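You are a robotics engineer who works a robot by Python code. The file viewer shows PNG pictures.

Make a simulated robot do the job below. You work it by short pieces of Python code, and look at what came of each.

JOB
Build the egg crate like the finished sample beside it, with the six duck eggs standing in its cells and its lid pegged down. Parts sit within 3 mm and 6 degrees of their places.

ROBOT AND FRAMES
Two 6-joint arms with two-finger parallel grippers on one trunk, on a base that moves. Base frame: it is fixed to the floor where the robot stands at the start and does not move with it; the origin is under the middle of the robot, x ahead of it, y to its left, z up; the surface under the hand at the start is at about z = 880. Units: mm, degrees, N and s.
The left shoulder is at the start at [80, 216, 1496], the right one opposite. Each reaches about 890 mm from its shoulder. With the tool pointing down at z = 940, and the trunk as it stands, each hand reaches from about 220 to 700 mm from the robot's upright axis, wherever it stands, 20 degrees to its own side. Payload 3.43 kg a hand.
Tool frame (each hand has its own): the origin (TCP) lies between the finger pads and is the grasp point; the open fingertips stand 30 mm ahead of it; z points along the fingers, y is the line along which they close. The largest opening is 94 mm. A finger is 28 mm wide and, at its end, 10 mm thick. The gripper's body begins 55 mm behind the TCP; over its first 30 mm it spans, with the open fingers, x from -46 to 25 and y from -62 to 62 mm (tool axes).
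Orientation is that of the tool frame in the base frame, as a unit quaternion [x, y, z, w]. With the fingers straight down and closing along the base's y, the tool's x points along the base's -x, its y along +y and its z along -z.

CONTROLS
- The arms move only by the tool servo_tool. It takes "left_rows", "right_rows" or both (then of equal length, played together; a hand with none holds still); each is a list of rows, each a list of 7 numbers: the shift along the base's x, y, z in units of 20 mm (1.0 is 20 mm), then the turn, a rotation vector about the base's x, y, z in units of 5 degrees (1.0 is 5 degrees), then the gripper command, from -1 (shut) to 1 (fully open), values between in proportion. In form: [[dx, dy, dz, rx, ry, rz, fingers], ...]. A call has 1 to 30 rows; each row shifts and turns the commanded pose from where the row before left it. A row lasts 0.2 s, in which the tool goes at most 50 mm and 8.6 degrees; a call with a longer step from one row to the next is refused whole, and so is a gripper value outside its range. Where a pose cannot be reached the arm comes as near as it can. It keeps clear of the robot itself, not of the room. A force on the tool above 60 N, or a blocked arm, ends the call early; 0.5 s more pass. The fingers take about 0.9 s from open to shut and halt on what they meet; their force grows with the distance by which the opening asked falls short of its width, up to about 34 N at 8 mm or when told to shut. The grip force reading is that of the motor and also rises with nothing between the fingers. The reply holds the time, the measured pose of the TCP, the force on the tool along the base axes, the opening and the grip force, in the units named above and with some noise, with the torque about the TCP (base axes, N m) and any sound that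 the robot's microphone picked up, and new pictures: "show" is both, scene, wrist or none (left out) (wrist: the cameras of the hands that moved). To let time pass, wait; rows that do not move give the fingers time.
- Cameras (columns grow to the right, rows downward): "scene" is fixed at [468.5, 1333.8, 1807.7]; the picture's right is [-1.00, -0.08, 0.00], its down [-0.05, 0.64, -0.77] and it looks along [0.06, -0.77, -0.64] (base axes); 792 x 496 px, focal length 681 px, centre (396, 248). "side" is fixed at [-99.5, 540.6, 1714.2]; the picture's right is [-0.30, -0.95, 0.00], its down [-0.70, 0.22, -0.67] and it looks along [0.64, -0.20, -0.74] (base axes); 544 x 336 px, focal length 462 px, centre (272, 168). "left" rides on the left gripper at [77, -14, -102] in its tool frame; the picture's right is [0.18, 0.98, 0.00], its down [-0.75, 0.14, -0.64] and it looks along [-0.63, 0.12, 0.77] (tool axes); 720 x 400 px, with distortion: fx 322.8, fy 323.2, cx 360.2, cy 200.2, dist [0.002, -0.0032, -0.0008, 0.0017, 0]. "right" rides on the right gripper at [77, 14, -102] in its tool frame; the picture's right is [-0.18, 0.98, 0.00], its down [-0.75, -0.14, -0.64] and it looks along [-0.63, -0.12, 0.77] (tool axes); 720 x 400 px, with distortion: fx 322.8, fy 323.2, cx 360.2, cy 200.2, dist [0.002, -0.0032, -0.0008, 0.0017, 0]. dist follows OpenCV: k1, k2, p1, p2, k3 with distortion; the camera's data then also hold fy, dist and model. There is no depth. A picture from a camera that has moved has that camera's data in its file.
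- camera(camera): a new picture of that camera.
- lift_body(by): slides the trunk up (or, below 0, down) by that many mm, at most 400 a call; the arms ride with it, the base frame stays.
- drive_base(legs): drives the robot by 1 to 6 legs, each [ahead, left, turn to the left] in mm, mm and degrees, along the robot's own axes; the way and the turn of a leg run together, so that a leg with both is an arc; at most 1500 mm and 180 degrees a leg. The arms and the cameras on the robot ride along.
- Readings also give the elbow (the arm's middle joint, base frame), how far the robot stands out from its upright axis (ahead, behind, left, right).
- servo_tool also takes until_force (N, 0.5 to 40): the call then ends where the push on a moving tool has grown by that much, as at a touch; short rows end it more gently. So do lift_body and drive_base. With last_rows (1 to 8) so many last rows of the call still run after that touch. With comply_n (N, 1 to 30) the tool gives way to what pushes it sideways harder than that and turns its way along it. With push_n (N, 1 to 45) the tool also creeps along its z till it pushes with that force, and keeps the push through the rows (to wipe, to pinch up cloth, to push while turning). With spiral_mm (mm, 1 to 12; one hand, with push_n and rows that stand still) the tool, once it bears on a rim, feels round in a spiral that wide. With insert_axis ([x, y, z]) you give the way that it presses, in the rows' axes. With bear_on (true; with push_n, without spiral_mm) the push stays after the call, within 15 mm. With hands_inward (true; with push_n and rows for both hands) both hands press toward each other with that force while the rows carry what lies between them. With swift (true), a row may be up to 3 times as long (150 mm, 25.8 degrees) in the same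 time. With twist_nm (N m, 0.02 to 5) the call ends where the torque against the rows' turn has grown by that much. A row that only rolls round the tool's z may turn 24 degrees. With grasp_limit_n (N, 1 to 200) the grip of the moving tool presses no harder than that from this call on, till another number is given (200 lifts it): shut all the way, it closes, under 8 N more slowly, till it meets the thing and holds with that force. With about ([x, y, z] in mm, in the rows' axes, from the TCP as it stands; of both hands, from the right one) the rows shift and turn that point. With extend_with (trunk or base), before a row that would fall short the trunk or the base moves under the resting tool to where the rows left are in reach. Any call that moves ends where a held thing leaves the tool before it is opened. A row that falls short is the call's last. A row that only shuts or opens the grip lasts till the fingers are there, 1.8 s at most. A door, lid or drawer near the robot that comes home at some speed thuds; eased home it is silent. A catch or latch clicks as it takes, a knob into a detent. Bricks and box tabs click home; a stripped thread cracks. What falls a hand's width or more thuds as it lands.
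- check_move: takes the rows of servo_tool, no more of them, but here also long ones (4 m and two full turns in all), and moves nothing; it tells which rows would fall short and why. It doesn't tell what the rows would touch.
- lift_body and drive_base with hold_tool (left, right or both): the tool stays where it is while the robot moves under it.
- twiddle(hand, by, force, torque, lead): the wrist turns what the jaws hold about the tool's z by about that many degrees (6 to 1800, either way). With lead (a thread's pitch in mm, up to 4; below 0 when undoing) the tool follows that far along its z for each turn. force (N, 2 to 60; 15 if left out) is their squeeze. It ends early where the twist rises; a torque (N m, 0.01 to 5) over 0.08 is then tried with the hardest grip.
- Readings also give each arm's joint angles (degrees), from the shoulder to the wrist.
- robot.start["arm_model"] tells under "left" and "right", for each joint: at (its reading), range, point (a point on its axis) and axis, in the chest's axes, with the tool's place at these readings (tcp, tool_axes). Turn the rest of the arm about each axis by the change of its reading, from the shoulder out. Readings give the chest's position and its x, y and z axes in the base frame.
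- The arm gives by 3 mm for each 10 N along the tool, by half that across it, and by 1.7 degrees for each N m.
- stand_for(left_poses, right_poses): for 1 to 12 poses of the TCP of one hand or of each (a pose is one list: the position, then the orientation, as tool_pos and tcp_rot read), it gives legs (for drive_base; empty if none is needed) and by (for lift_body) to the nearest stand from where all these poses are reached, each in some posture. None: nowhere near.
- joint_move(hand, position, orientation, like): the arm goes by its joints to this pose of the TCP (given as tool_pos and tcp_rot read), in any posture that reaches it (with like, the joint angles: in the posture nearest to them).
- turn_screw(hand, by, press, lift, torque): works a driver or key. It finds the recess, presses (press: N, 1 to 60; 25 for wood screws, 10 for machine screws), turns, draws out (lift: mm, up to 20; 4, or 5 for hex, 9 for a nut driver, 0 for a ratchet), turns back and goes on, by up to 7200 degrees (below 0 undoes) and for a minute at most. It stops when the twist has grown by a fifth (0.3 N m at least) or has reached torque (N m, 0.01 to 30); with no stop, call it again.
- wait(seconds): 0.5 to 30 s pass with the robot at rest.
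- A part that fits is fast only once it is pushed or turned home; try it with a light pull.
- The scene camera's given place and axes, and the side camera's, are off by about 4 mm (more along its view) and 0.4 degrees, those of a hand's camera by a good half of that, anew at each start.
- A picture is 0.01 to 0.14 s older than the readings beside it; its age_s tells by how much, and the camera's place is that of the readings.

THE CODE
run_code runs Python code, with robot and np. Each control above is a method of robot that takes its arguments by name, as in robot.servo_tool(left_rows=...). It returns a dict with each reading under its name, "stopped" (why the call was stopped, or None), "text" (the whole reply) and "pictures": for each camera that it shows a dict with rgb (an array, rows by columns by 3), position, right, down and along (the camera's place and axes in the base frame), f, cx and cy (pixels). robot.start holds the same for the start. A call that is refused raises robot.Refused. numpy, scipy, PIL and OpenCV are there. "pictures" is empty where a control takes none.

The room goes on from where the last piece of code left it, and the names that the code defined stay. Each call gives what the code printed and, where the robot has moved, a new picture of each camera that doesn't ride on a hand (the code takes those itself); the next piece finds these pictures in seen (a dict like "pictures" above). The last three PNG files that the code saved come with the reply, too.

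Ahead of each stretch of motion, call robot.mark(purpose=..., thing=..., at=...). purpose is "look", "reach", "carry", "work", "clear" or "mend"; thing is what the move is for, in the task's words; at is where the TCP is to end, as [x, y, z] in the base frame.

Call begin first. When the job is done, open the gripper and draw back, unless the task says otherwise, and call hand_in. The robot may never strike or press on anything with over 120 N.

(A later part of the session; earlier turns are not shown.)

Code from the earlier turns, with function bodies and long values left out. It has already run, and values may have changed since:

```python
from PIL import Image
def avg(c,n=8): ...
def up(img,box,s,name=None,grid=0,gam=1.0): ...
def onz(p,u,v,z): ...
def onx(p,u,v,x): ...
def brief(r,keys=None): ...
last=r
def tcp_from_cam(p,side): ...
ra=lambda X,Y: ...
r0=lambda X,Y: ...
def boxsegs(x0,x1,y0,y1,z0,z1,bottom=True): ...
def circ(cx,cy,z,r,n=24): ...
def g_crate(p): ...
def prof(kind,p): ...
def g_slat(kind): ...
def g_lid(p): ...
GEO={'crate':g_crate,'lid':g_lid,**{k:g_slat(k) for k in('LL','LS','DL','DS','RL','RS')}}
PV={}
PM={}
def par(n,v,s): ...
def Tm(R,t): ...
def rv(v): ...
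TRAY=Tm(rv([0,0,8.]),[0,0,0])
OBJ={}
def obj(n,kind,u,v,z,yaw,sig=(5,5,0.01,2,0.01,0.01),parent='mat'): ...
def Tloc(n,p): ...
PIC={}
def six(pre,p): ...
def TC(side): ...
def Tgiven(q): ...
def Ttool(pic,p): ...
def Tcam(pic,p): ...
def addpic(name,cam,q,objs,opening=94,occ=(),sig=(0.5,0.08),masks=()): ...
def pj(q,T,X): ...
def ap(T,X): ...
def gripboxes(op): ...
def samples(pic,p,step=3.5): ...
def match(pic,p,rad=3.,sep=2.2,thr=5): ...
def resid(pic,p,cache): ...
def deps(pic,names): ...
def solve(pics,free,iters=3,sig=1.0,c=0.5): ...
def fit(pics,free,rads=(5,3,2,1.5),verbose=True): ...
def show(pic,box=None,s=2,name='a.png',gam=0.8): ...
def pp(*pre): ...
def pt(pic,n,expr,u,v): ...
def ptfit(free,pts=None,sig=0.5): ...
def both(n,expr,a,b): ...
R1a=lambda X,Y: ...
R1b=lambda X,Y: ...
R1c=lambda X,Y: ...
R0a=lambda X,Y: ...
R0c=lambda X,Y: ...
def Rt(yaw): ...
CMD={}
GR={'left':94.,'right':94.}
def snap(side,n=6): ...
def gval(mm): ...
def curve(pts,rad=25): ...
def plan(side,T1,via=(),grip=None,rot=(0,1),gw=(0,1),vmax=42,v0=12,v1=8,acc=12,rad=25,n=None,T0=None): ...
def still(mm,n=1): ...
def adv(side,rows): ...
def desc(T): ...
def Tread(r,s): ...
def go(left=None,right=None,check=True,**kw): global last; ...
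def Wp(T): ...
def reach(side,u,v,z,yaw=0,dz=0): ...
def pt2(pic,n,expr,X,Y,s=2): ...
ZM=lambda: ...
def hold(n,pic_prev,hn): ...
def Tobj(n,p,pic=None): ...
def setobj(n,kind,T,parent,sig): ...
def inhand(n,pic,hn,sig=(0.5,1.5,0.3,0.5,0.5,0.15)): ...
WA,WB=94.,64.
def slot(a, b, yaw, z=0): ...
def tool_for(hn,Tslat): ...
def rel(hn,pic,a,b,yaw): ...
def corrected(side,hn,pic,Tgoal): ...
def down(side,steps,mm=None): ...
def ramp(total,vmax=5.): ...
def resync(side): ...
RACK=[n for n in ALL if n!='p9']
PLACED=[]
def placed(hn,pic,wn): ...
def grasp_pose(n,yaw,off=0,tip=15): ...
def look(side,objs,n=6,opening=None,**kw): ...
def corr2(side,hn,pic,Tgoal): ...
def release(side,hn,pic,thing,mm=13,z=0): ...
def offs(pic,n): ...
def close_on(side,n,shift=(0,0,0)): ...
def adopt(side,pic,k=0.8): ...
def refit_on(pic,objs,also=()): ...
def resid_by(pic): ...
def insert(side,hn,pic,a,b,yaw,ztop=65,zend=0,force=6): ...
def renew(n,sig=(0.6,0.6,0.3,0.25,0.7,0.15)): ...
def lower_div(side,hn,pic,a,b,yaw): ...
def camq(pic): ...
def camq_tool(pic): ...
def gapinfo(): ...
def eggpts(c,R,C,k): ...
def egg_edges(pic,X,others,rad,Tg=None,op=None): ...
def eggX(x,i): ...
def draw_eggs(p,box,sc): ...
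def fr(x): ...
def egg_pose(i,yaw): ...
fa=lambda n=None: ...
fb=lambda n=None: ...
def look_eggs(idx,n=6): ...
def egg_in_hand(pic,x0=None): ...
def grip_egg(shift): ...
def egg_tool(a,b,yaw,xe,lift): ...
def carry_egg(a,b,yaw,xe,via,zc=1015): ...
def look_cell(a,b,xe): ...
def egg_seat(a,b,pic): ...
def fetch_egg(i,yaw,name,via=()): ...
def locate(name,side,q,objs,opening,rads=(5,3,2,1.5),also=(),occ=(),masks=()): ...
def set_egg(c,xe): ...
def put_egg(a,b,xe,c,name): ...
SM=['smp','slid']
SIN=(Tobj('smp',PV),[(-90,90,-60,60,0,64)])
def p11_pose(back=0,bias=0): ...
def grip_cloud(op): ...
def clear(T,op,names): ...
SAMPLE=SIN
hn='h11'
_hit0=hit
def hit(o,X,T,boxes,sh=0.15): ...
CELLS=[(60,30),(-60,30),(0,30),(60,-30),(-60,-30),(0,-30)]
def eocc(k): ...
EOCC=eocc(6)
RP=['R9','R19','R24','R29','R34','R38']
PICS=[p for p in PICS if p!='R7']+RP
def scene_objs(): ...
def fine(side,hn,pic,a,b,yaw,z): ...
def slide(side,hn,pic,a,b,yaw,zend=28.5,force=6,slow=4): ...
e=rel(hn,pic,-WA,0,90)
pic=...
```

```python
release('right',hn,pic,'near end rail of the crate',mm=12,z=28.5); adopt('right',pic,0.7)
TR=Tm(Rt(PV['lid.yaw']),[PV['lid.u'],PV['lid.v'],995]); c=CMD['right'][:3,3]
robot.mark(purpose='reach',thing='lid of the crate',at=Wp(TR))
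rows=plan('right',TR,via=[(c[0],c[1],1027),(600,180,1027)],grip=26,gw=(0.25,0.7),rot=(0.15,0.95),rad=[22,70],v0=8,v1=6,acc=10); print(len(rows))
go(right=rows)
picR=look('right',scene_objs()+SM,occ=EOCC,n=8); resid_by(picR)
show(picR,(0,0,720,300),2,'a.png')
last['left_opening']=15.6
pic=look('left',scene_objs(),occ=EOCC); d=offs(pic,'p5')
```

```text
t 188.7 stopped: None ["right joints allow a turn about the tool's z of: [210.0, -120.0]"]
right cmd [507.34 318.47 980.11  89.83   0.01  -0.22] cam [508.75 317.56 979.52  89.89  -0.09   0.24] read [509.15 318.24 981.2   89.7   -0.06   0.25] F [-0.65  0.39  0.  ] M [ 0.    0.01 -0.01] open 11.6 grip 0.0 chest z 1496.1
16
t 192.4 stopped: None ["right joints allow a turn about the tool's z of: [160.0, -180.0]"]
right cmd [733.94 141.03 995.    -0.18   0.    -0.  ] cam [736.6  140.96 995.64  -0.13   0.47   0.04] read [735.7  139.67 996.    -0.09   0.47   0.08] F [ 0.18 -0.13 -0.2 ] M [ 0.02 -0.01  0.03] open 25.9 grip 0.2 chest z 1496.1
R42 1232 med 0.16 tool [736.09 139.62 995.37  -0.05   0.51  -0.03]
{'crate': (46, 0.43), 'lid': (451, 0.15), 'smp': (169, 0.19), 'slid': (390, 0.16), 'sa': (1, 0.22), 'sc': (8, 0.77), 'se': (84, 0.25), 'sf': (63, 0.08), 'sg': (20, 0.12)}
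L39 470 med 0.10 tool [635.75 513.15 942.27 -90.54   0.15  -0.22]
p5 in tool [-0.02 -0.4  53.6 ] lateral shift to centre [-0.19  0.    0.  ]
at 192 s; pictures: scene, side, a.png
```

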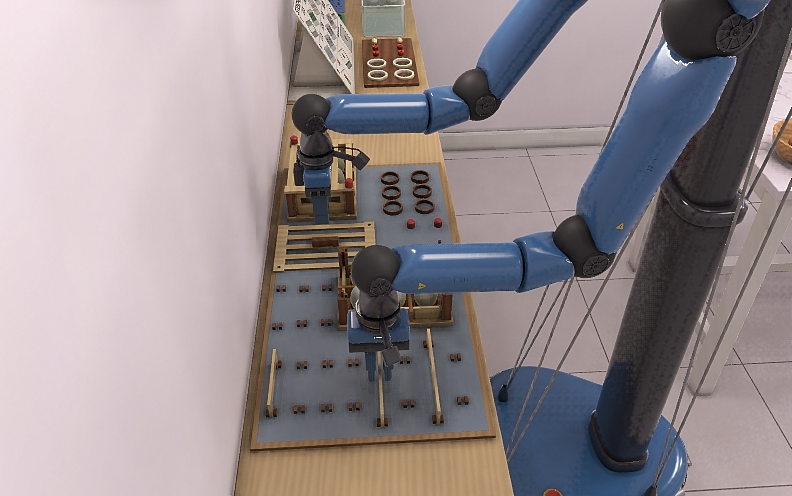

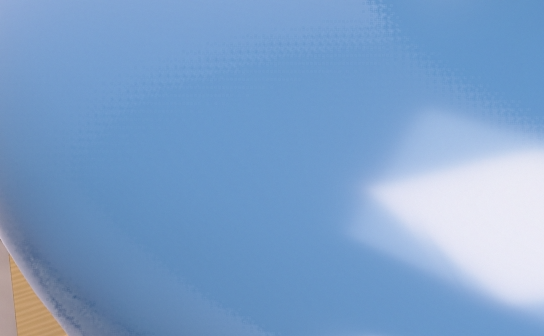

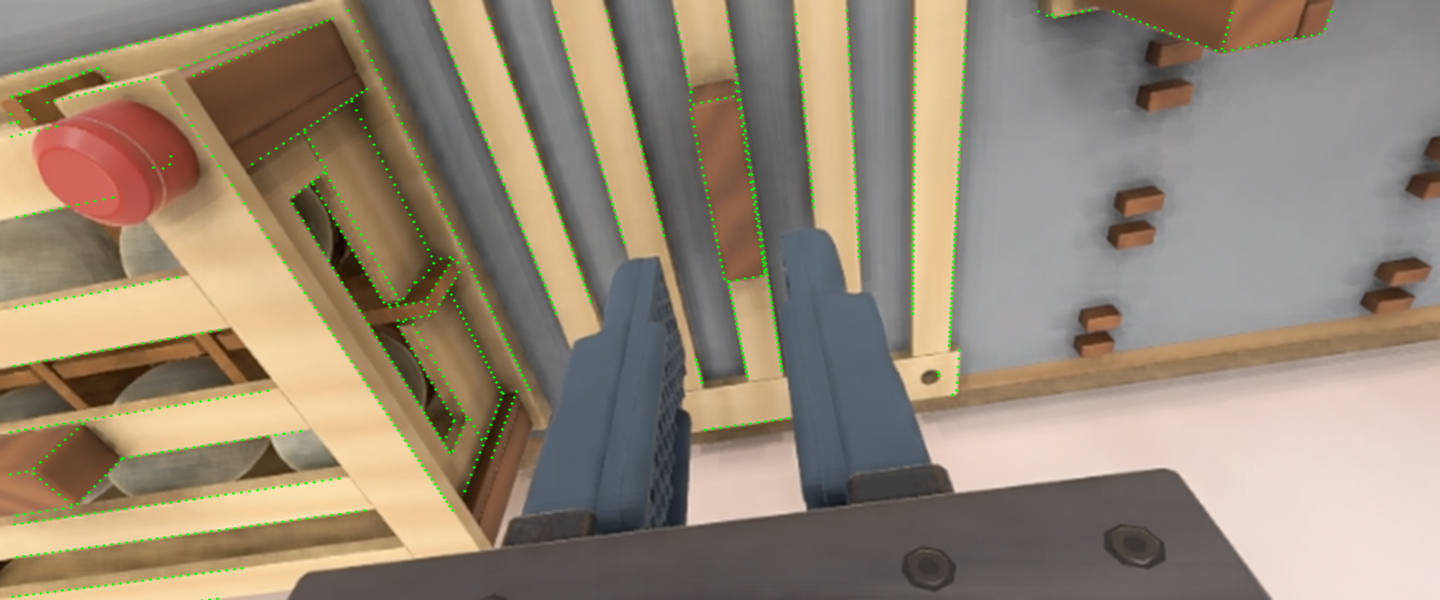

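```python
robot.mark(purpose='reach',thing='first long rail of the crate',at=Wp(CMD['left']))
def close_on(side,n,shift=(0,0,0)):
    rows=still(GR[side]) if np.linalg.norm(shift)>0.5 else []
    if rows: rows[0][:3]=[float(x) for x in TRAY[:3,:3]@np.array(shift,float)/20]
    go(**{side:rows+still(0)},check=False)
    if n in RACK: RACK.remove(n)
    pic=look(side,scene_objs(),opening=5,occ=EOCC+[(Tobj(n,PV),GEO[OBJ[n]['kind']](PV)[1])])
    hn='h'+n[1:]; inhand(n,pic,hn,sig=(0.5,0.15,0.3,0.12,0.2,0.15))
    print('before shutting',np.array([PV[hn+'.'+k] for k in('u','v','z','yaw','rx','ry')]))
    PV[hn+'.v']=PM[hn+'.v']=0; PV[hn+'.rx']=PM[hn+'.rx']=0; PV[hn+'.yaw']=PM[hn+'.yaw']=180*round(PV[hn+'.yaw']/180)
    PIC[pic]['objs'].append(hn); PIC[pic]['occ']=[SAMPLE]+EOCC
    fit([pic],lambda m:m.split('.')[0] in(pic,hn),rads=(3,2,1.5)); pp(hn)
    return hn,pic
hn,pic=close_on('left','p5'); adopt('left',pic,0.5)
TL=tool_for(hn,slot(0.4,-WB,180,70)); print(desc(TL)); c=CMD['left'][:3,3]; t=TL[:3,3]
robot.mark(purpose='carry',thing='first long rail of the crate',at=Wp(tool_for(hn,slot(0,-WB,180,28.5))))
rows=plan('left',TL,via=[(c[0],c[1],1036),(t[0]-0.8,425,1037),(t[0],t[1]+12,1040)],rot=(0.15,0.5),rad=[40,30,16],v0=8,v1=4,acc=9); print(len(rows))
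print(robot.check_move(left_rows=rows)['text'])
```

```text
t 193.2 stopped: None ["left joints allow a turn about the tool's z of: [70.0, -260.0]"]
left cmd [635.49 513.21 941.63 -90.28  -0.    -0.  ] cam [634.88 512.3  944.3  -90.26   0.12  -0.27] read [636.21 513.86 943.3  -90.13   0.15  -0.17] F [-0.2   0.03  1.6 ] M [-0.05  0.07 -0.05] open 3.8 grip 34.0 chest z 1496.2
L40 345 med 0.08 tool [635.93 513.4  942.52 -90.24   0.12  -0.24]
before shutting [ -0.25   0.6  -53.85  -0.01   0.24   0.12]
L40 411 med|r| 0.10; 
h5 u=-0.25(0.50) v=0.01(0.10) z=-53.80(0.29) yaw=-0.00(0.10) rx=0.12(0.16) ry=0.11(0.15)
[ 600.03  246.12 1024.43   -0.35    0.12    0.11]
21
every row is in reach
at 193 s; pictures: scene, side
```

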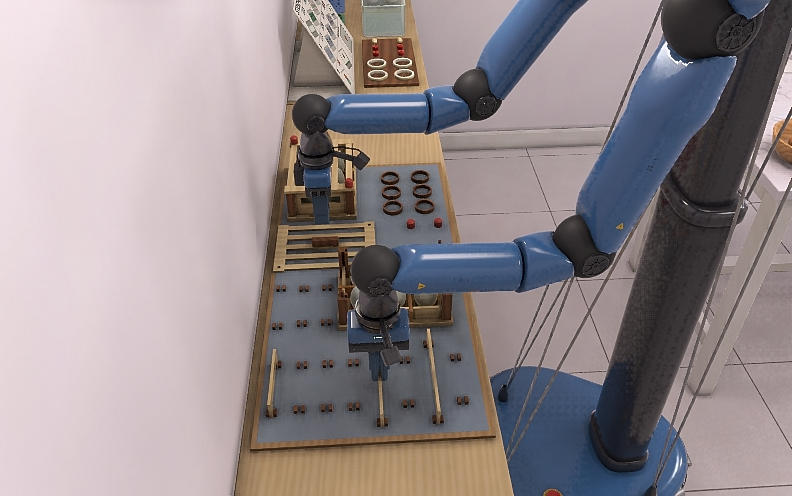

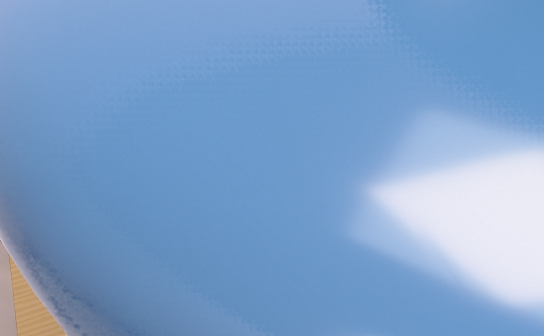

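```python
go(left=rows,check=False)
pic=look('left',scene_objs()+SM+[hn],occ=EOCC,n=8,masks=[(0,0,200,400)]); print(rel(hn,pic,0,-WB,180)); resid_by(pic)
show(pic,(0,0,720,300),2,'a.png')
```

```text
t 197.9 stopped: None ["left joints allow a turn about the tool's z of: [200.0, -140.0]"]
left cmd [ 600.03  246.12 1024.43   -0.35    0.12    0.11] cam [ 601.16  245.88 1022.87   -0.47    0.31    0.3 ] read [ 602.05  247.12 1022.     -0.43    0.14    0.33] F [0.23 0.17 0.2 ] M [ 0.01 -0.01 -0.01] open 3.8 grip 33.9 chest z 1496.1
L41 847 med 0.16 tool [ 600.58  247.26 1022.84   -0.4     0.24    0.2 ]
[-0.86 -1.27 68.41 -0.12 -0.09 -0.05]
{'crate': (93, 0.2), 'p8': (57, 0.72), 'lid': (176, 0.2), 'w9b': (57, 0.17), 'w4bb': (107, 0.06), 'w10bb': (9, 0.19), 'w6bbb': (87, 0.12), 'w2b': (61, 0.16), 'w7b': (133, 0.15), 'h5': (67, 0.16)}
at 198 s; pictures: scene, side, a.png
```

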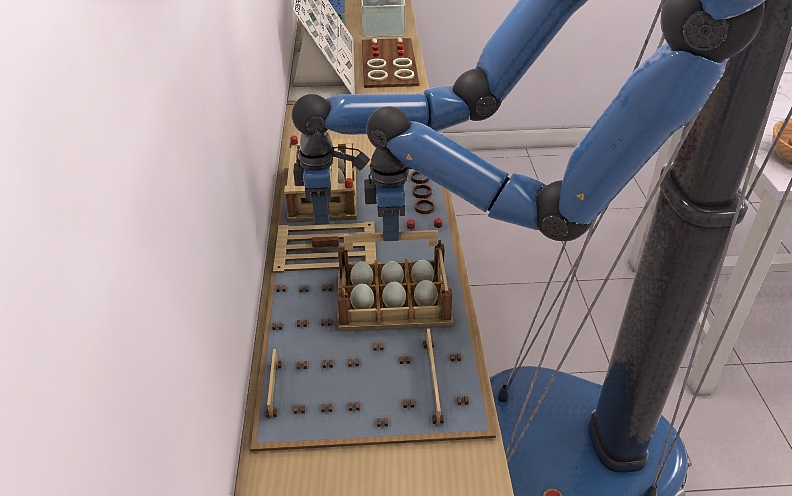

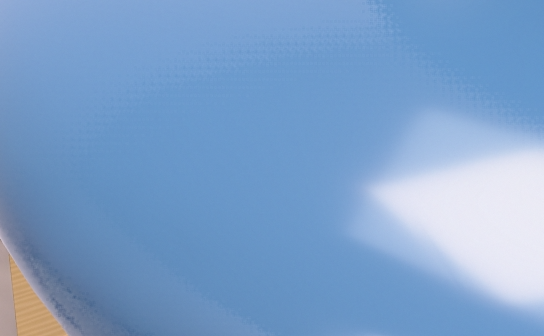

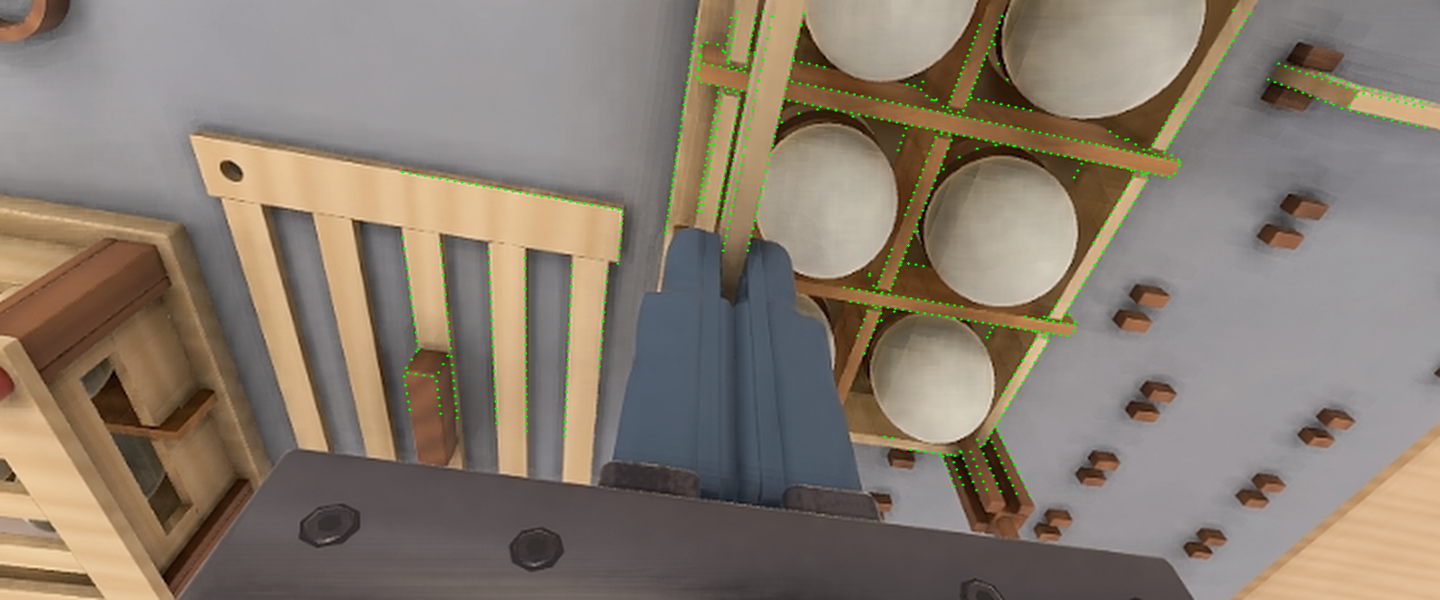

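```python
def seat(side,hn,pic,a,b,yaw,L):
    for z in(67.2,66.6,66.4):
        e=rel(hn,pic,a,b,yaw)
        if abs(e[1])+abs(np.radians(e[5]))*L/2<0.55 and abs(e[0])<1.1: return slide(side,hn,pic,a,b,yaw)
        pic=fine(side,hn,pic,a,b,yaw,z)
    e=rel(hn,pic,a,b,yaw)
    if abs(e[1])+abs(np.radians(e[5]))*L/2<0.7 and abs(e[0])<1.2: return slide(side,hn,pic,a,b,yaw)
    print('NOT lined up'); return pic
pic=seat('left',hn,pic,0,-WB,180,178)
show(pic,(0,0,720,300),1.5,'a.png')
```

```text
t 198.5 stopped: None ["left joints allow a turn about the tool's z of: [200.0, -140.0]"]
left cmd [ 599.16  244.85 1023.22   -0.3     0.12    0.11] cam [ 600.93  245.01 1023.31   -0.47    0.3     0.19] read [ 601.36  245.8  1022.5    -0.43    0.14    0.33] F [0.75 0.3  0.  ] M [-0.   -0.03 -0.02] open 3.8 grip 33.6 chest z 1496.1
L42 946 med 0.16 tool [ 600.5   246.19 1022.64   -0.41    0.22    0.13]
now [-0.86 -0.17 68.21 -0.1  -0.02 -0.06]
t 201.7 stopped: None ["left joints allow a turn about the tool's z of: [200.0, -140.0]"]
left cmd [599.16 244.85 982.61  -0.3    0.12   0.11] cam [600.92 245.07 982.18  -0.47   0.2    0.05] read [601.46 246.49 982.8   -0.43   0.12   0.11] F [-0.03 -0.2   2.9 ] M [ 0.02 -0.06  0.01] open 3.8 grip 33.8 chest z 1496.2
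rows 15
L43 811 med 0.15 tool [600.38 245.82 982.62  -0.39   0.22   0.01]
in slot [-0.85  0.2  28.19 -0.1   0.1  -0.04]
at 202 s; pictures: scene, side, a.png
```

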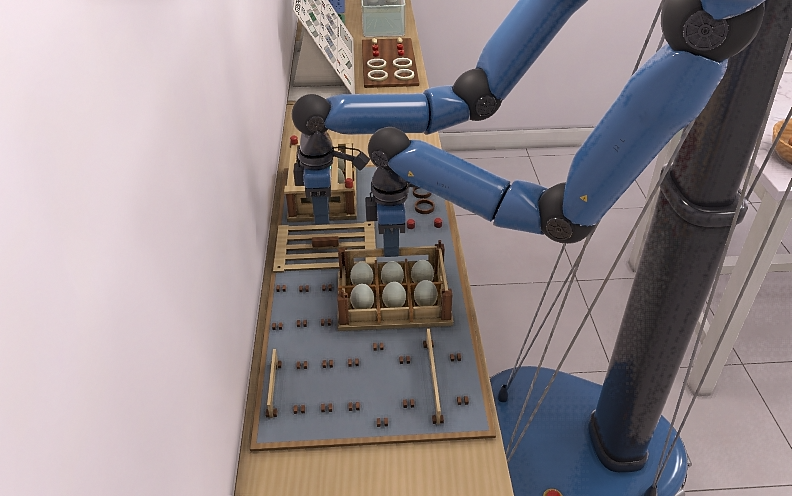

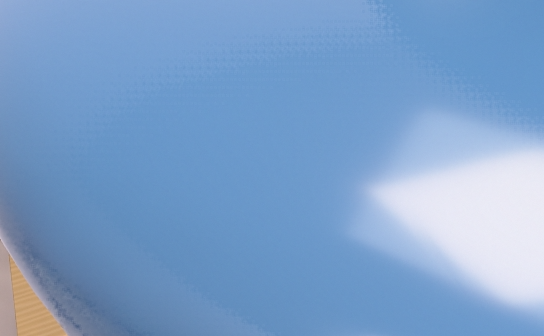

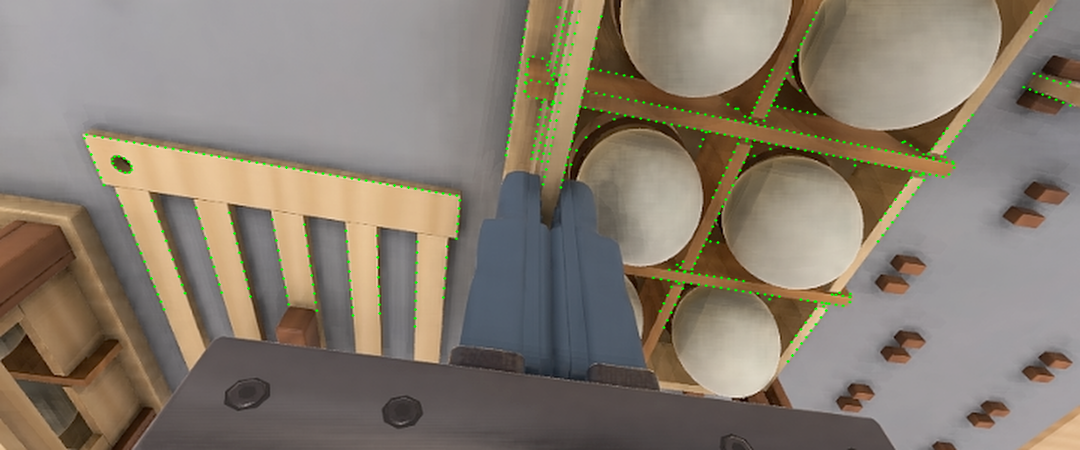

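```python
release('left',hn,pic,'first long rail of the crate',mm=12,z=28.5); adopt('left',pic,0.6)
pp('p8'); setobj('p12','RL',Tloc('p8',PV),'mat',(0.7,0.5,0.01,0.3,2,0.01)); RACK[RACK.index('p8')]='p12'
for p in('L39','L41','L42','L43'): PIC[p]['objs']=[('p12' if n=='p8' else n) for n in PIC[p]['objs']]
fit(['L39','L41','L42','L43'],lambda n:n.split('.')[0] in('p12','L39','L41','L42','L43'),rads=(2,1.5)); pp('p12')
TL=grasp_pose('p12',-90,tip=22); TL[:3,:3]=Rt(-90.27); c=CMD['left'][:3,3]; t=TL[:3,3]
robot.mark(purpose='reach',thing='second long rail of the crate',at=Wp(TL))
rows=plan('left',TL,via=[(c[0],c[1],1020),(575,420,1020),(t[0],t[1],995)],grip=16,gw=(0.2,0.6),rot=(0.2,0.85),rad=[20,50,25],v0=8,v1=4,acc=10); print(len(rows))
go(left=rows)
pic=look('left',scene_objs(),occ=EOCC); d=offs(pic,'p12'); resid_by(pic)
show(pic,(0,0,720,300),1.5,'a.png')
```

```text
t 202.5 stopped: None ["left joints allow a turn about the tool's z of: [200.0, -140.0]"]
left cmd [599.16 244.85 982.61  -0.3    0.12   0.11] cam [600.92 245.52 980.12  -0.4    0.25   0.18] read [601.64 246.37 981.    -0.43   0.12   0.11] F [ 0.85  0.28 -0.2 ] M [ 0.02 -0.01  0.02] open 11.6 grip 0.0 chest z 1496.3
p8 u=545.53(0.24) v=513.48(0.29) yaw=89.72(0.05)
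L39 469 med|r| 0.11; L41 847 med|r| 0.14; L42 942 med|r| 0.14; L43 814 med|r| 0.14; 
p12 u=545.19(0.16) v=513.38(0.26) yaw=89.66(0.09) rx=-0.24(0.19)
18
t 206.6 stopped: None ["left joints allow a turn about the tool's z of: [70.0, -270.0]"]
left cmd [544.96 513.39 940.67 -90.27   0.     0.  ] cam [543.51 512.77 939.4  -90.15   0.06   0.06] read [545.86 515.55 939.3  -90.13   0.09   0.08] F [-0.62 -0.82  0.5 ] M [ 0.01 -0.02  0.03] open 15.9 grip 0.1 chest z 1496.3
L44 142 med 0.18 tool [543.38 514.52 939.01 -90.19   0.07   0.03]
p12 in tool [-1.19  1.84 50.33] lateral shift to centre [ 1.59 -0.01  0.01]
{'p1': (2, 0.22), 'p12': (140, 0.18)}
at 207 s; pictures: scene, side, a.png
```

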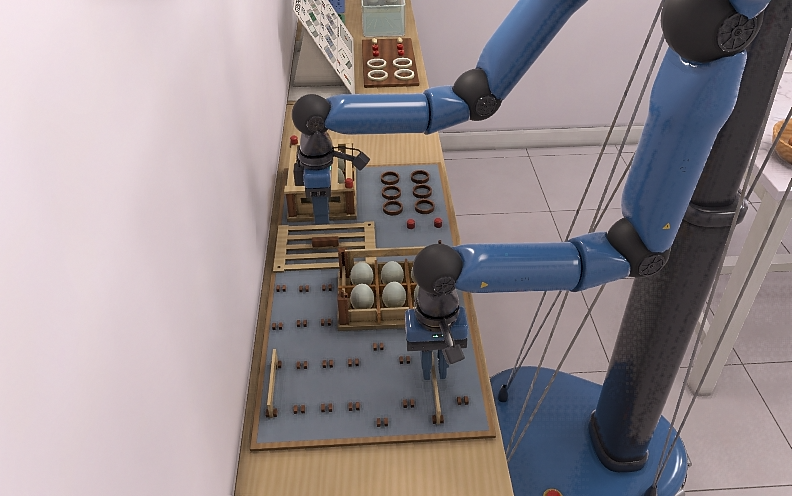

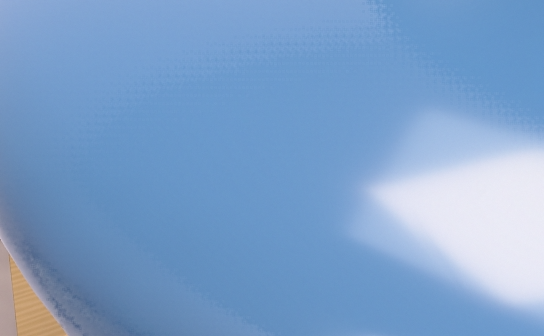

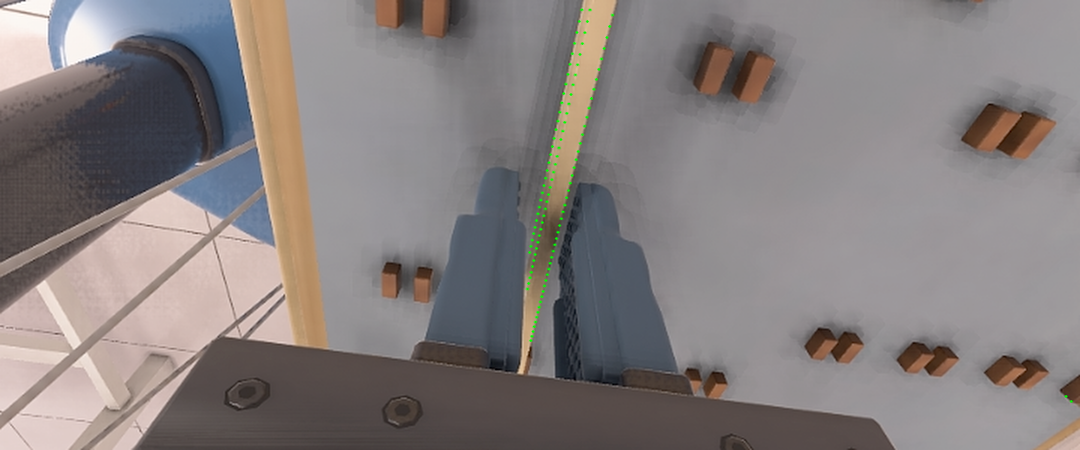

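```python
def g_stand(p):
    s=[];occ=[]
    for e in(-1,1):
        y0,y1=sorted((e*p['sg']/2,e*(p['sg']/2+p['sw']))); b=(-p['sl']/2,p['sl']/2,y0,y1,0,p['sh']); s+=boxsegs(*b,False); occ.append(b)
    return np.array(s,float),occ
GEO['ST']=g_stand
for n,v in(('sg',6),('sw',5),('sl',12),('sh',8)): par(n,v,1.5)
q=camq(pic); ST=[]
for i,(X,Y) in enumerate([(407,285),(735,75),(1022,137),(708,384),(835,348),(930,360),(1016,376)]):
    c=onz(q,X/1.5,Y/1.5,ZM()+8); print(c); obj('st%d'%i,'ST',c[0],c[1],0,89.72,sig=(2,2,0.01,0.01,0.01,0.01)); ST.append('st%d'%i)
SP=['L2','L3','L10','L14','L24','L39','L41','L12','R1']
for p in SP+[pic]: PIC[p]['objs']=PIC[p]['objs']+ST
fr_=lambda n:n.split('.')[0] in ST or n in('sg','sw','sl','sh')
fit([pic],fr_,rads=(5,3,2)); fit(SP,fr_,rads=(4,3,2,1.5)); print([round(PV[n],2) for n in('sg','sw','sl','sh')]); pp(*ST)
fit([pic],lambda n:n.startswith(pic+'.'),rads=(4,3,2,1.5)); resid_by(pic); print(desc(Ttool(pic,PV))); d=offs(pic,'p12')
show(pic,(200,0,720,300),2.5,'a.png')
```

```text
[500.5  469.57 896.67]
[589.91 561.63 896.67]
[682.64 560.99 896.67]
[634.72 437.27 896.67]
[677.87 468.66 896.67]
[721.95 469.46 896.67]
[766.41 467.29 896.67]
L44 361 med|r| 0.19; 
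L2 1152 med|r| 0.09; L3 958 med|r| 0.10; L10 1465 med|r| 0.13; L14 627 med|r| 0.99; L24 897 med|r| 0.15; L39 639 med|r| 0.14; L41 936 med|r| 0.16; L12 1619 med|r| 0.14; R1 1539 med|r| 0.15; 
[np.float64(6.48), np.float64(5.53), np.float64(11.68), np.float64(8.45)]
st0 u=500.19(0.11) v=467.01(0.13)
st1 u=590.69(0.08) v=560.63(0.10)
st2 u=680.75(0.06) v=560.24(0.07)
st3 u=634.71(0.18) v=432.37(0.27)
st4 u=680.18(0.10) v=466.22(0.16)
st5 u=719.55(0.18) v=470.31(0.26)
st6 u=764.09(0.24) v=470.70(0.33)
L44 340 med|r| 0.21; 
{'p1': (1, 1.23), 'p12': (141, 0.21), 'st0': (16, 0.31), 'st1': (55, 0.29), 'st2': (53, 0.14), 'st4': (36, 0.1), 'st5': (20, 0.64), 'st6': (18, 0.56)}
[543.36 513.75 939.45 -90.17   0.18   0.05]
p12 in tool [-0.52  1.87 50.77] lateral shift to centre [ 1.61 -0.01  0.01]
at 207 s; pictures: a.png
```

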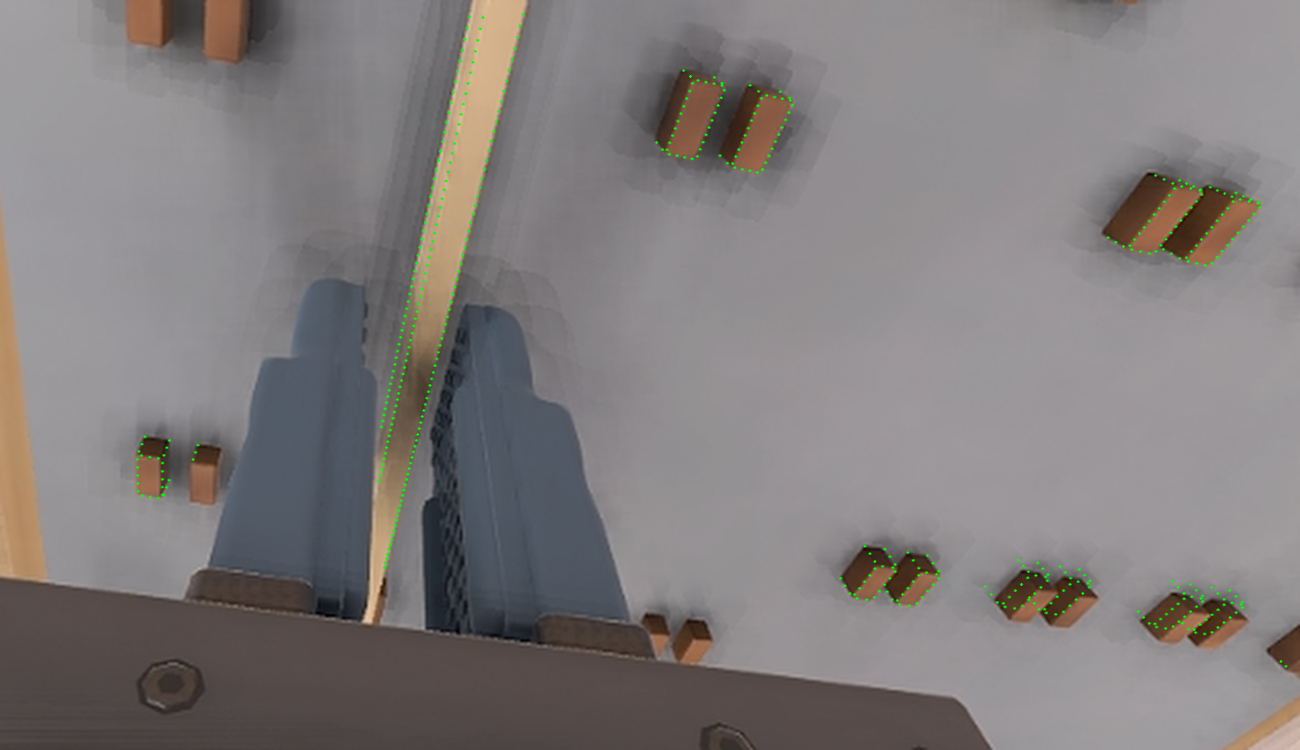

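```python
ST=['st0','st1','st2','st4']
def scene_objs(): return ['crate']+[n for n in RACK if n!='crate']+PLACED+ST
for p in SP+[pic]: PIC[p]['objs']=[n for n in PIC[p]['objs'] if n not in('st3','st5','st6')]
hn,pic=close_on('left','p12',(1.5,0,0)); adopt('left',pic,0.6)
TL=tool_for(hn,slot(-0.8,WB,180,70)); print(desc(TL)); c=CMD['left'][:3,3]; t=TL[:3,3]
robot.mark(purpose='carry',thing='second long rail of the crate',at=Wp(tool_for(hn,slot(0,WB,180,28.5))))
rows=plan('left',TL,via=[(c[0],c[1],1022),(t[0],445,1032),(t[0],t[1]+6,1032)],rot=(0.2,0.78),rad=[45,35,10],v0=8,v1=4,acc=9); print(len(rows))
go(left=rows)
pic=look('left',scene_objs()+[hn],occ=EOCC,n=8); print(rel(hn,pic,0,WB,180)); resid_by(pic)
show(pic,(0,0,720,300),1.5,'a.png')
```

```text
t 207.4 stopped: None ["left joints allow a turn about the tool's z of: [70.0, -270.0]"]
left cmd [546.46 513.39 940.67 -90.27   0.     0.  ] cam [546.61 513.86 939.13 -90.15   0.18   0.1 ] read [546.32 515.18 940.1  -90.13   0.09   0.08] F [-0.42 -0.14  0.1 ] M [0.   0.01 0.  ] open 4.0 grip 33.8 chest z 1495.8
L45 176 med 0.18 tool [545.85 513.6  939.43 -90.16   0.19   0.08]
before shutting [ -0.39   0.59 -50.75  -0.18  -0.32   0.19]
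L45 246 med|r| 0.17; 
h12 u=-0.39(0.50) v=-0.02(0.10) z=-50.71(0.29) yaw=-0.00(0.10) rx=0.10(0.16) ry=0.19(0.15)
[ 599.54  374.12 1021.34   -0.35    0.1     0.19]
18
t 211.3 stopped: None ["left joints allow a turn about the tool's z of: [180.0, -150.0]"]
left cmd [ 599.54  374.12 1021.34   -0.35    0.1     0.19] cam [ 601.24  372.74 1020.15   -0.37    0.23    0.45] read [ 600.53  374.26 1019.7    -0.32    0.15    0.45] F [-0.18  0.13  0.1 ] M [ 0.03 -0.    0.03] open 4.0 grip 33.9 chest z 1495.8
L46 1137 med 0.22 tool [ 599.84  373.71 1021.27   -0.27    0.39    0.43]
[ 0.72  0.15 69.93 -0.29 -0.25  0.09]
{'crate': (38, 0.16), 'lid': (310, 0.1), 'w9b': (94, 0.48), 'w4bb': (37, 0.24), 'w10bb': (38, 0.3), 'w6bbb': (108, 0.46), 'w2b': (77, 0.22), 'w7b': (109, 0.11), 'w5': (199, 0.25), 'st1': (27, 0.57), 'st2': (23, 0.53), 'st4': (22, 0.34), 'h12': (55, 0.19)}
at 211 s; pictures: scene, side, a.png
```

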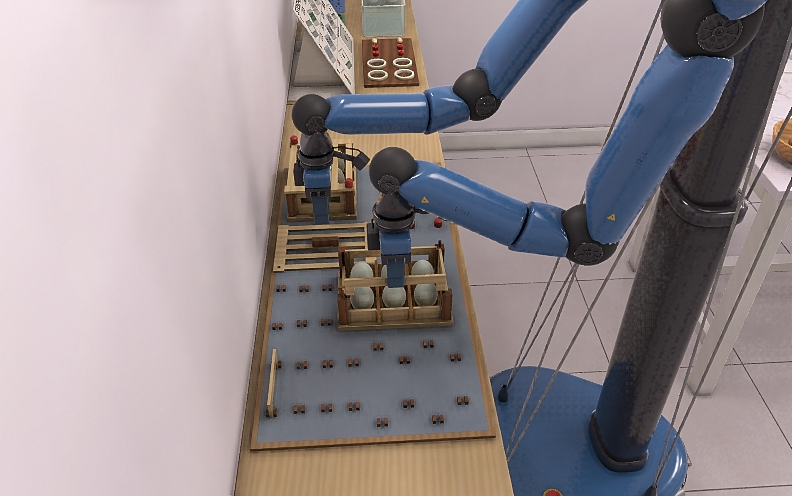

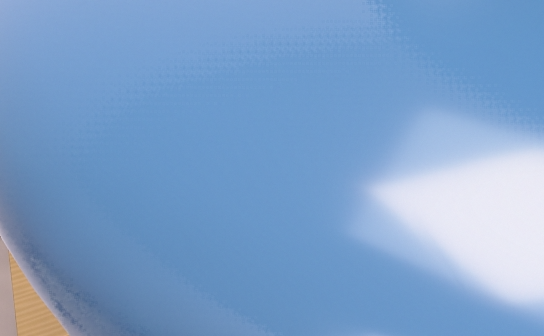

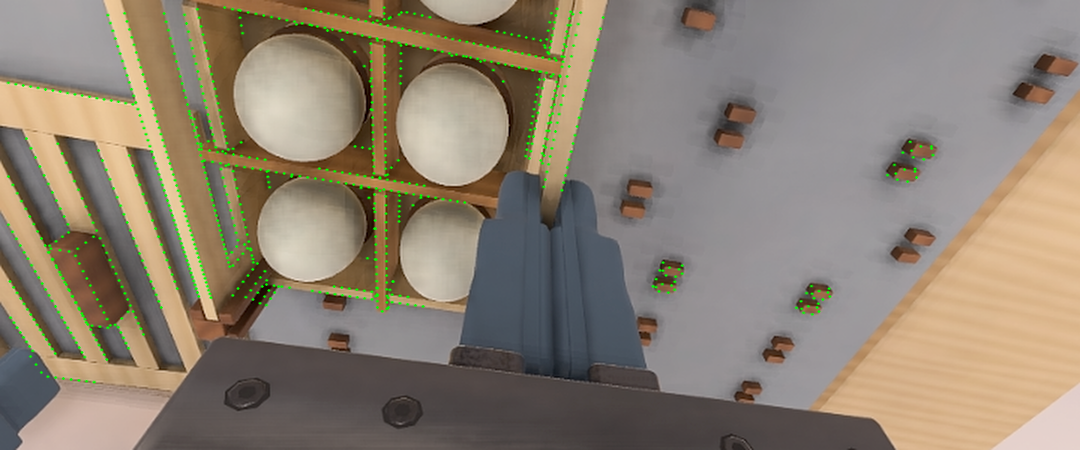

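```python
refit_on(pic,PIC[pic]['objs'],also=('w5',)); print(rel(hn,pic,0,WB,180)); resid_by(pic); pp('w5')
pic=seat('left',hn,pic,0,WB,180,178)
show(pic,(0,0,720,300),1.5,'a.png')
```

```text
L46 1131 med|r| 0.14; 
[ 0.58  0.01 69.4  -0.21 -0.2   0.06]
{'crate': (38, 0.23), 'lid': (310, 0.09), 'w9b': (91, 0.16), 'w4bb': (38, 0.33), 'w10bb': (37, 0.17), 'w6bbb': (106, 0.22), 'w2b': (75, 0.17), 'w7b': (109, 0.15), 'w5': (198, 0.08), 'st1': (29, 0.54), 'st2': (24, 0.42), 'st4': (21, 0.23), 'h12': (55, 0.19)}
w5 u=0.67(0.52) v=-63.96(0.28) z=28.23(0.42) yaw=179.93(0.14) rx=-0.01(0.29) ry=-0.01(0.18)
t 213.2 stopped: stopped in row 7 (left hand): the force on the tool changed by as much as was asked; the commanded pose now lies on the row's line, as far along as the tool got ["left joints allow a turn about the tool's z of: [180.0, -150.0]", "stopped in row 7 (left hand): the force on the tool changed by as much as was asked; the commanded pose now lies on the row's line, as far along as the tool got"]
left cmd [599.54 374.12 979.54  -0.35   0.1    0.19] cam [ 599.35  374.1  1014.31   -0.39    0.28    0.42] read [ 601.66  374.41 1011.7    -0.43    0.15    0.45] F [ 0.95 -0.44  0.6 ] M [-0.04 -0.06  0.02] open 4.0 grip 34.2 chest z 1495.8
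rows 16
L47 1143 med 0.14 tool [ 599.69  374.1  1012.1    -0.38    0.26    0.27]
in slot [ 0.72 -0.12 60.75 -0.16 -0.08 -0.03]
at 213 s; pictures: scene, side, a.png
```

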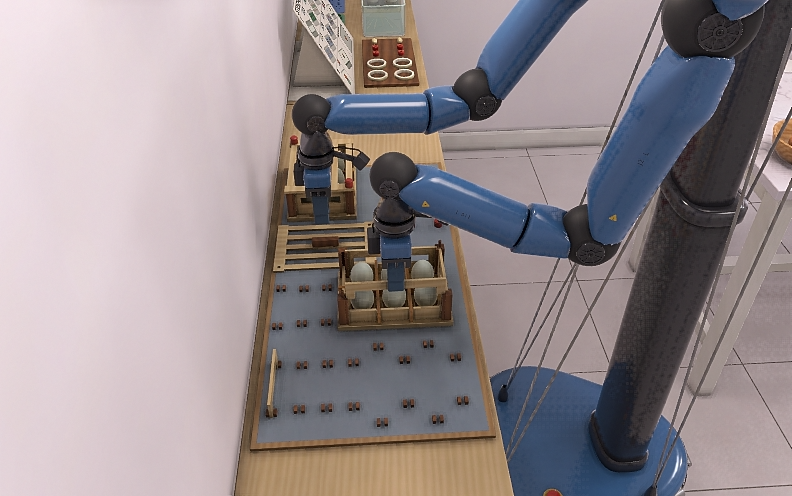

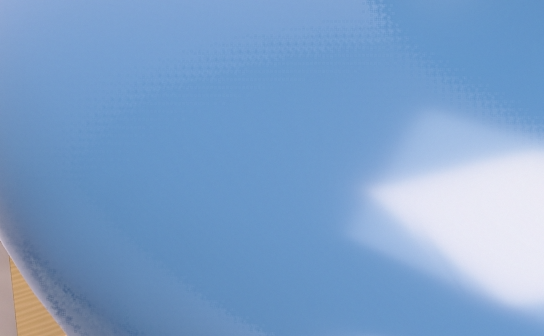

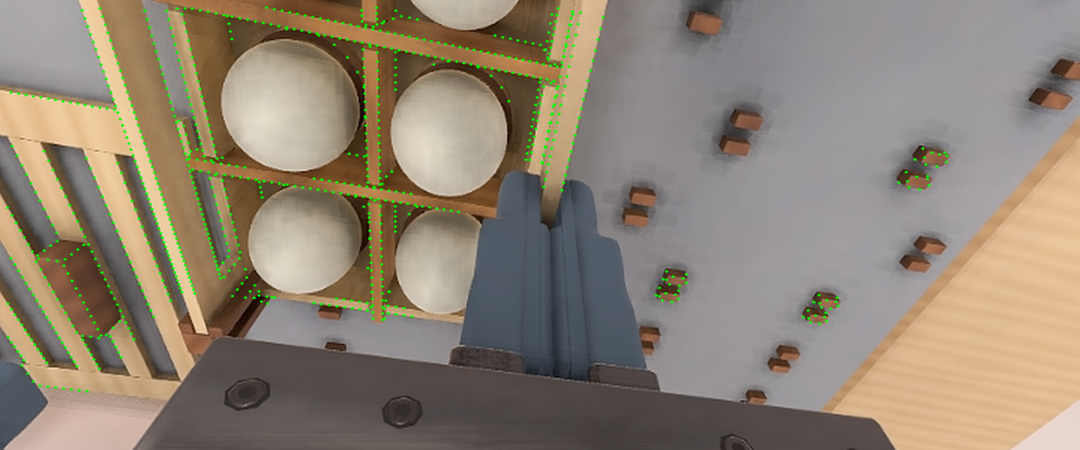

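```python
Sq=avg('scene',12)
setobj('tmp','RL',np.linalg.inv(Tobj('crate',PV))@Tobj(hn,PV,pic),'crate',(1.5,0.2,1.5,0.1,0.01,1.5)); pp('tmp')
addpic('S2','scene',Sq,['crate','tmp']+PLACED,occ=EOCC,masks=[(386,200,408,292)])
a=show('S2',(330,245,460,332),10,None); 
fit(['S2'],lambda n:n.startswith('tmp.'),rads=(2,1.5)); pp('tmp')
Image.fromarray(a).save('a.png'); up(Sq['rgb'],(330,245,460,332),10,'b.png',0,0.8)
Image.fromarray(np.hstack([up(PIC[p]['q']['rgb'],(340,0,420,160),5) for p in('L46','L47')])).save('c.png')
```

```text
tmp u=-0.72(0.00) v=64.12(0.00) z=60.75(0.00) yaw=179.97(0.00) ry=-0.08(0.00)
S2 231 med|r| 0.41; 
tmp u=-0.82(0.56) v=64.12(0.20) z=60.86(0.65) yaw=179.97(0.10) ry=-0.76(0.69)
at 213 s; pictures: a.png, b.png, c.png
```

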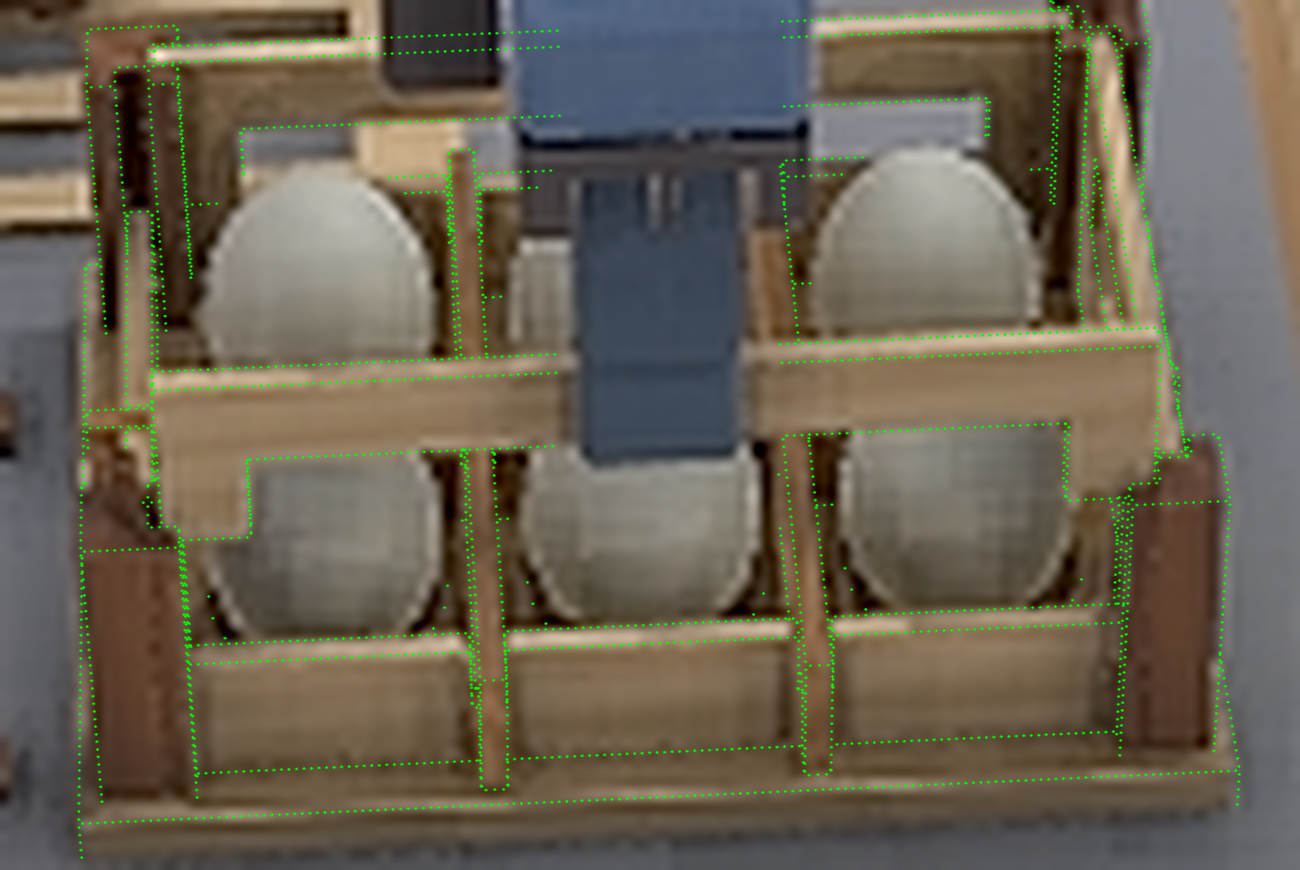

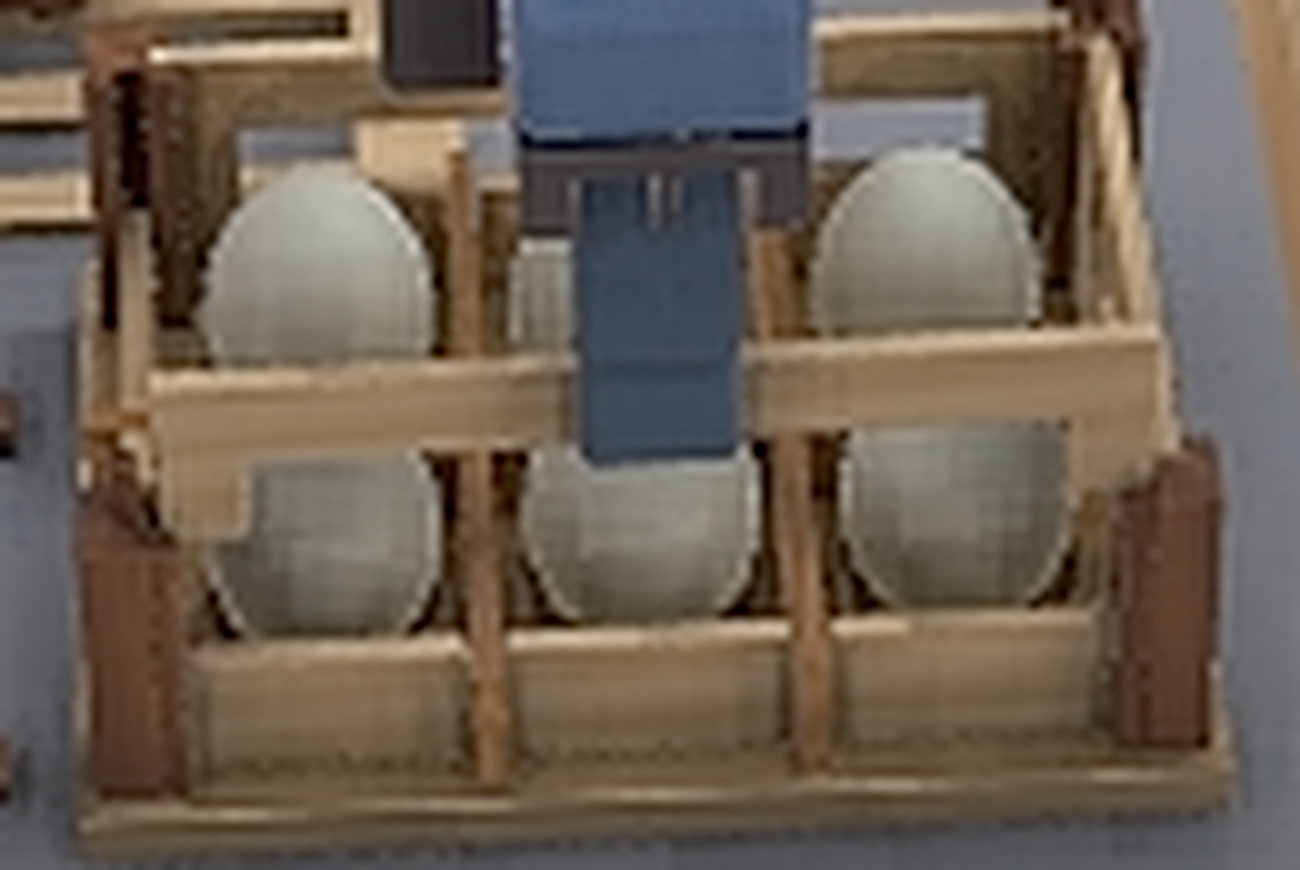

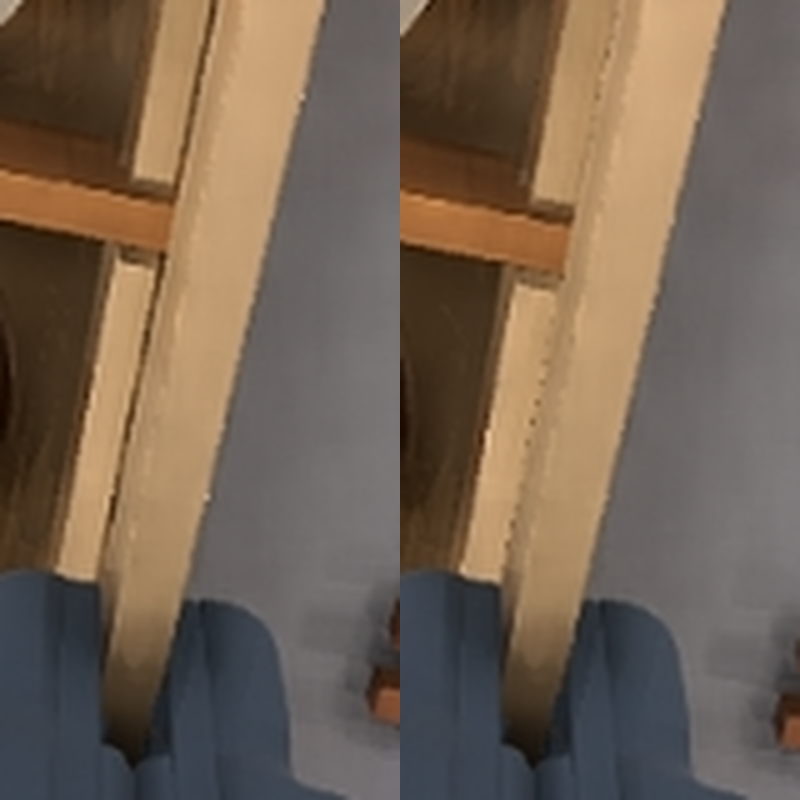

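```python
CMD['left'][2,3]=Ttool(pic,PV)[2,3]
pic=slide('left',hn,pic,0,WB,180,slow=2)
show(pic,(0,0,720,300),1.5,'a.png')
```

```text
t 214.4 stopped: stopped in row 3 (left hand): the force on the tool changed by as much as was asked; the commanded pose now lies on the row's line, as far along as the tool got ["left joints allow a turn about the tool's z of: [180.0, -150.0]", "stopped in row 3 (left hand): the force on the tool changed by as much as was asked; the commanded pose now lies on the row's line, as far along as the tool got"]
left cmd [599.54 374.12 978.94  -0.35   0.1    0.19] cam [ 600.29  373.19 1010.93   -0.39    0.3     0.78] read [ 600.45  375.08 1010.7    -0.43    0.16    0.68] F [0.99 0.57 0.8 ] M [-0.02  0.01  0.01] open 4.0 grip 33.3 chest z 1495.8
rows 12
L48 1182 med 0.15 tool [ 600.23  374.02 1010.99   -0.41    0.27    0.61]
in slot [ 0.48 -0.05 59.64 -0.17 -0.43 -0.06]
at 214 s; pictures: scene, side, a.png
```

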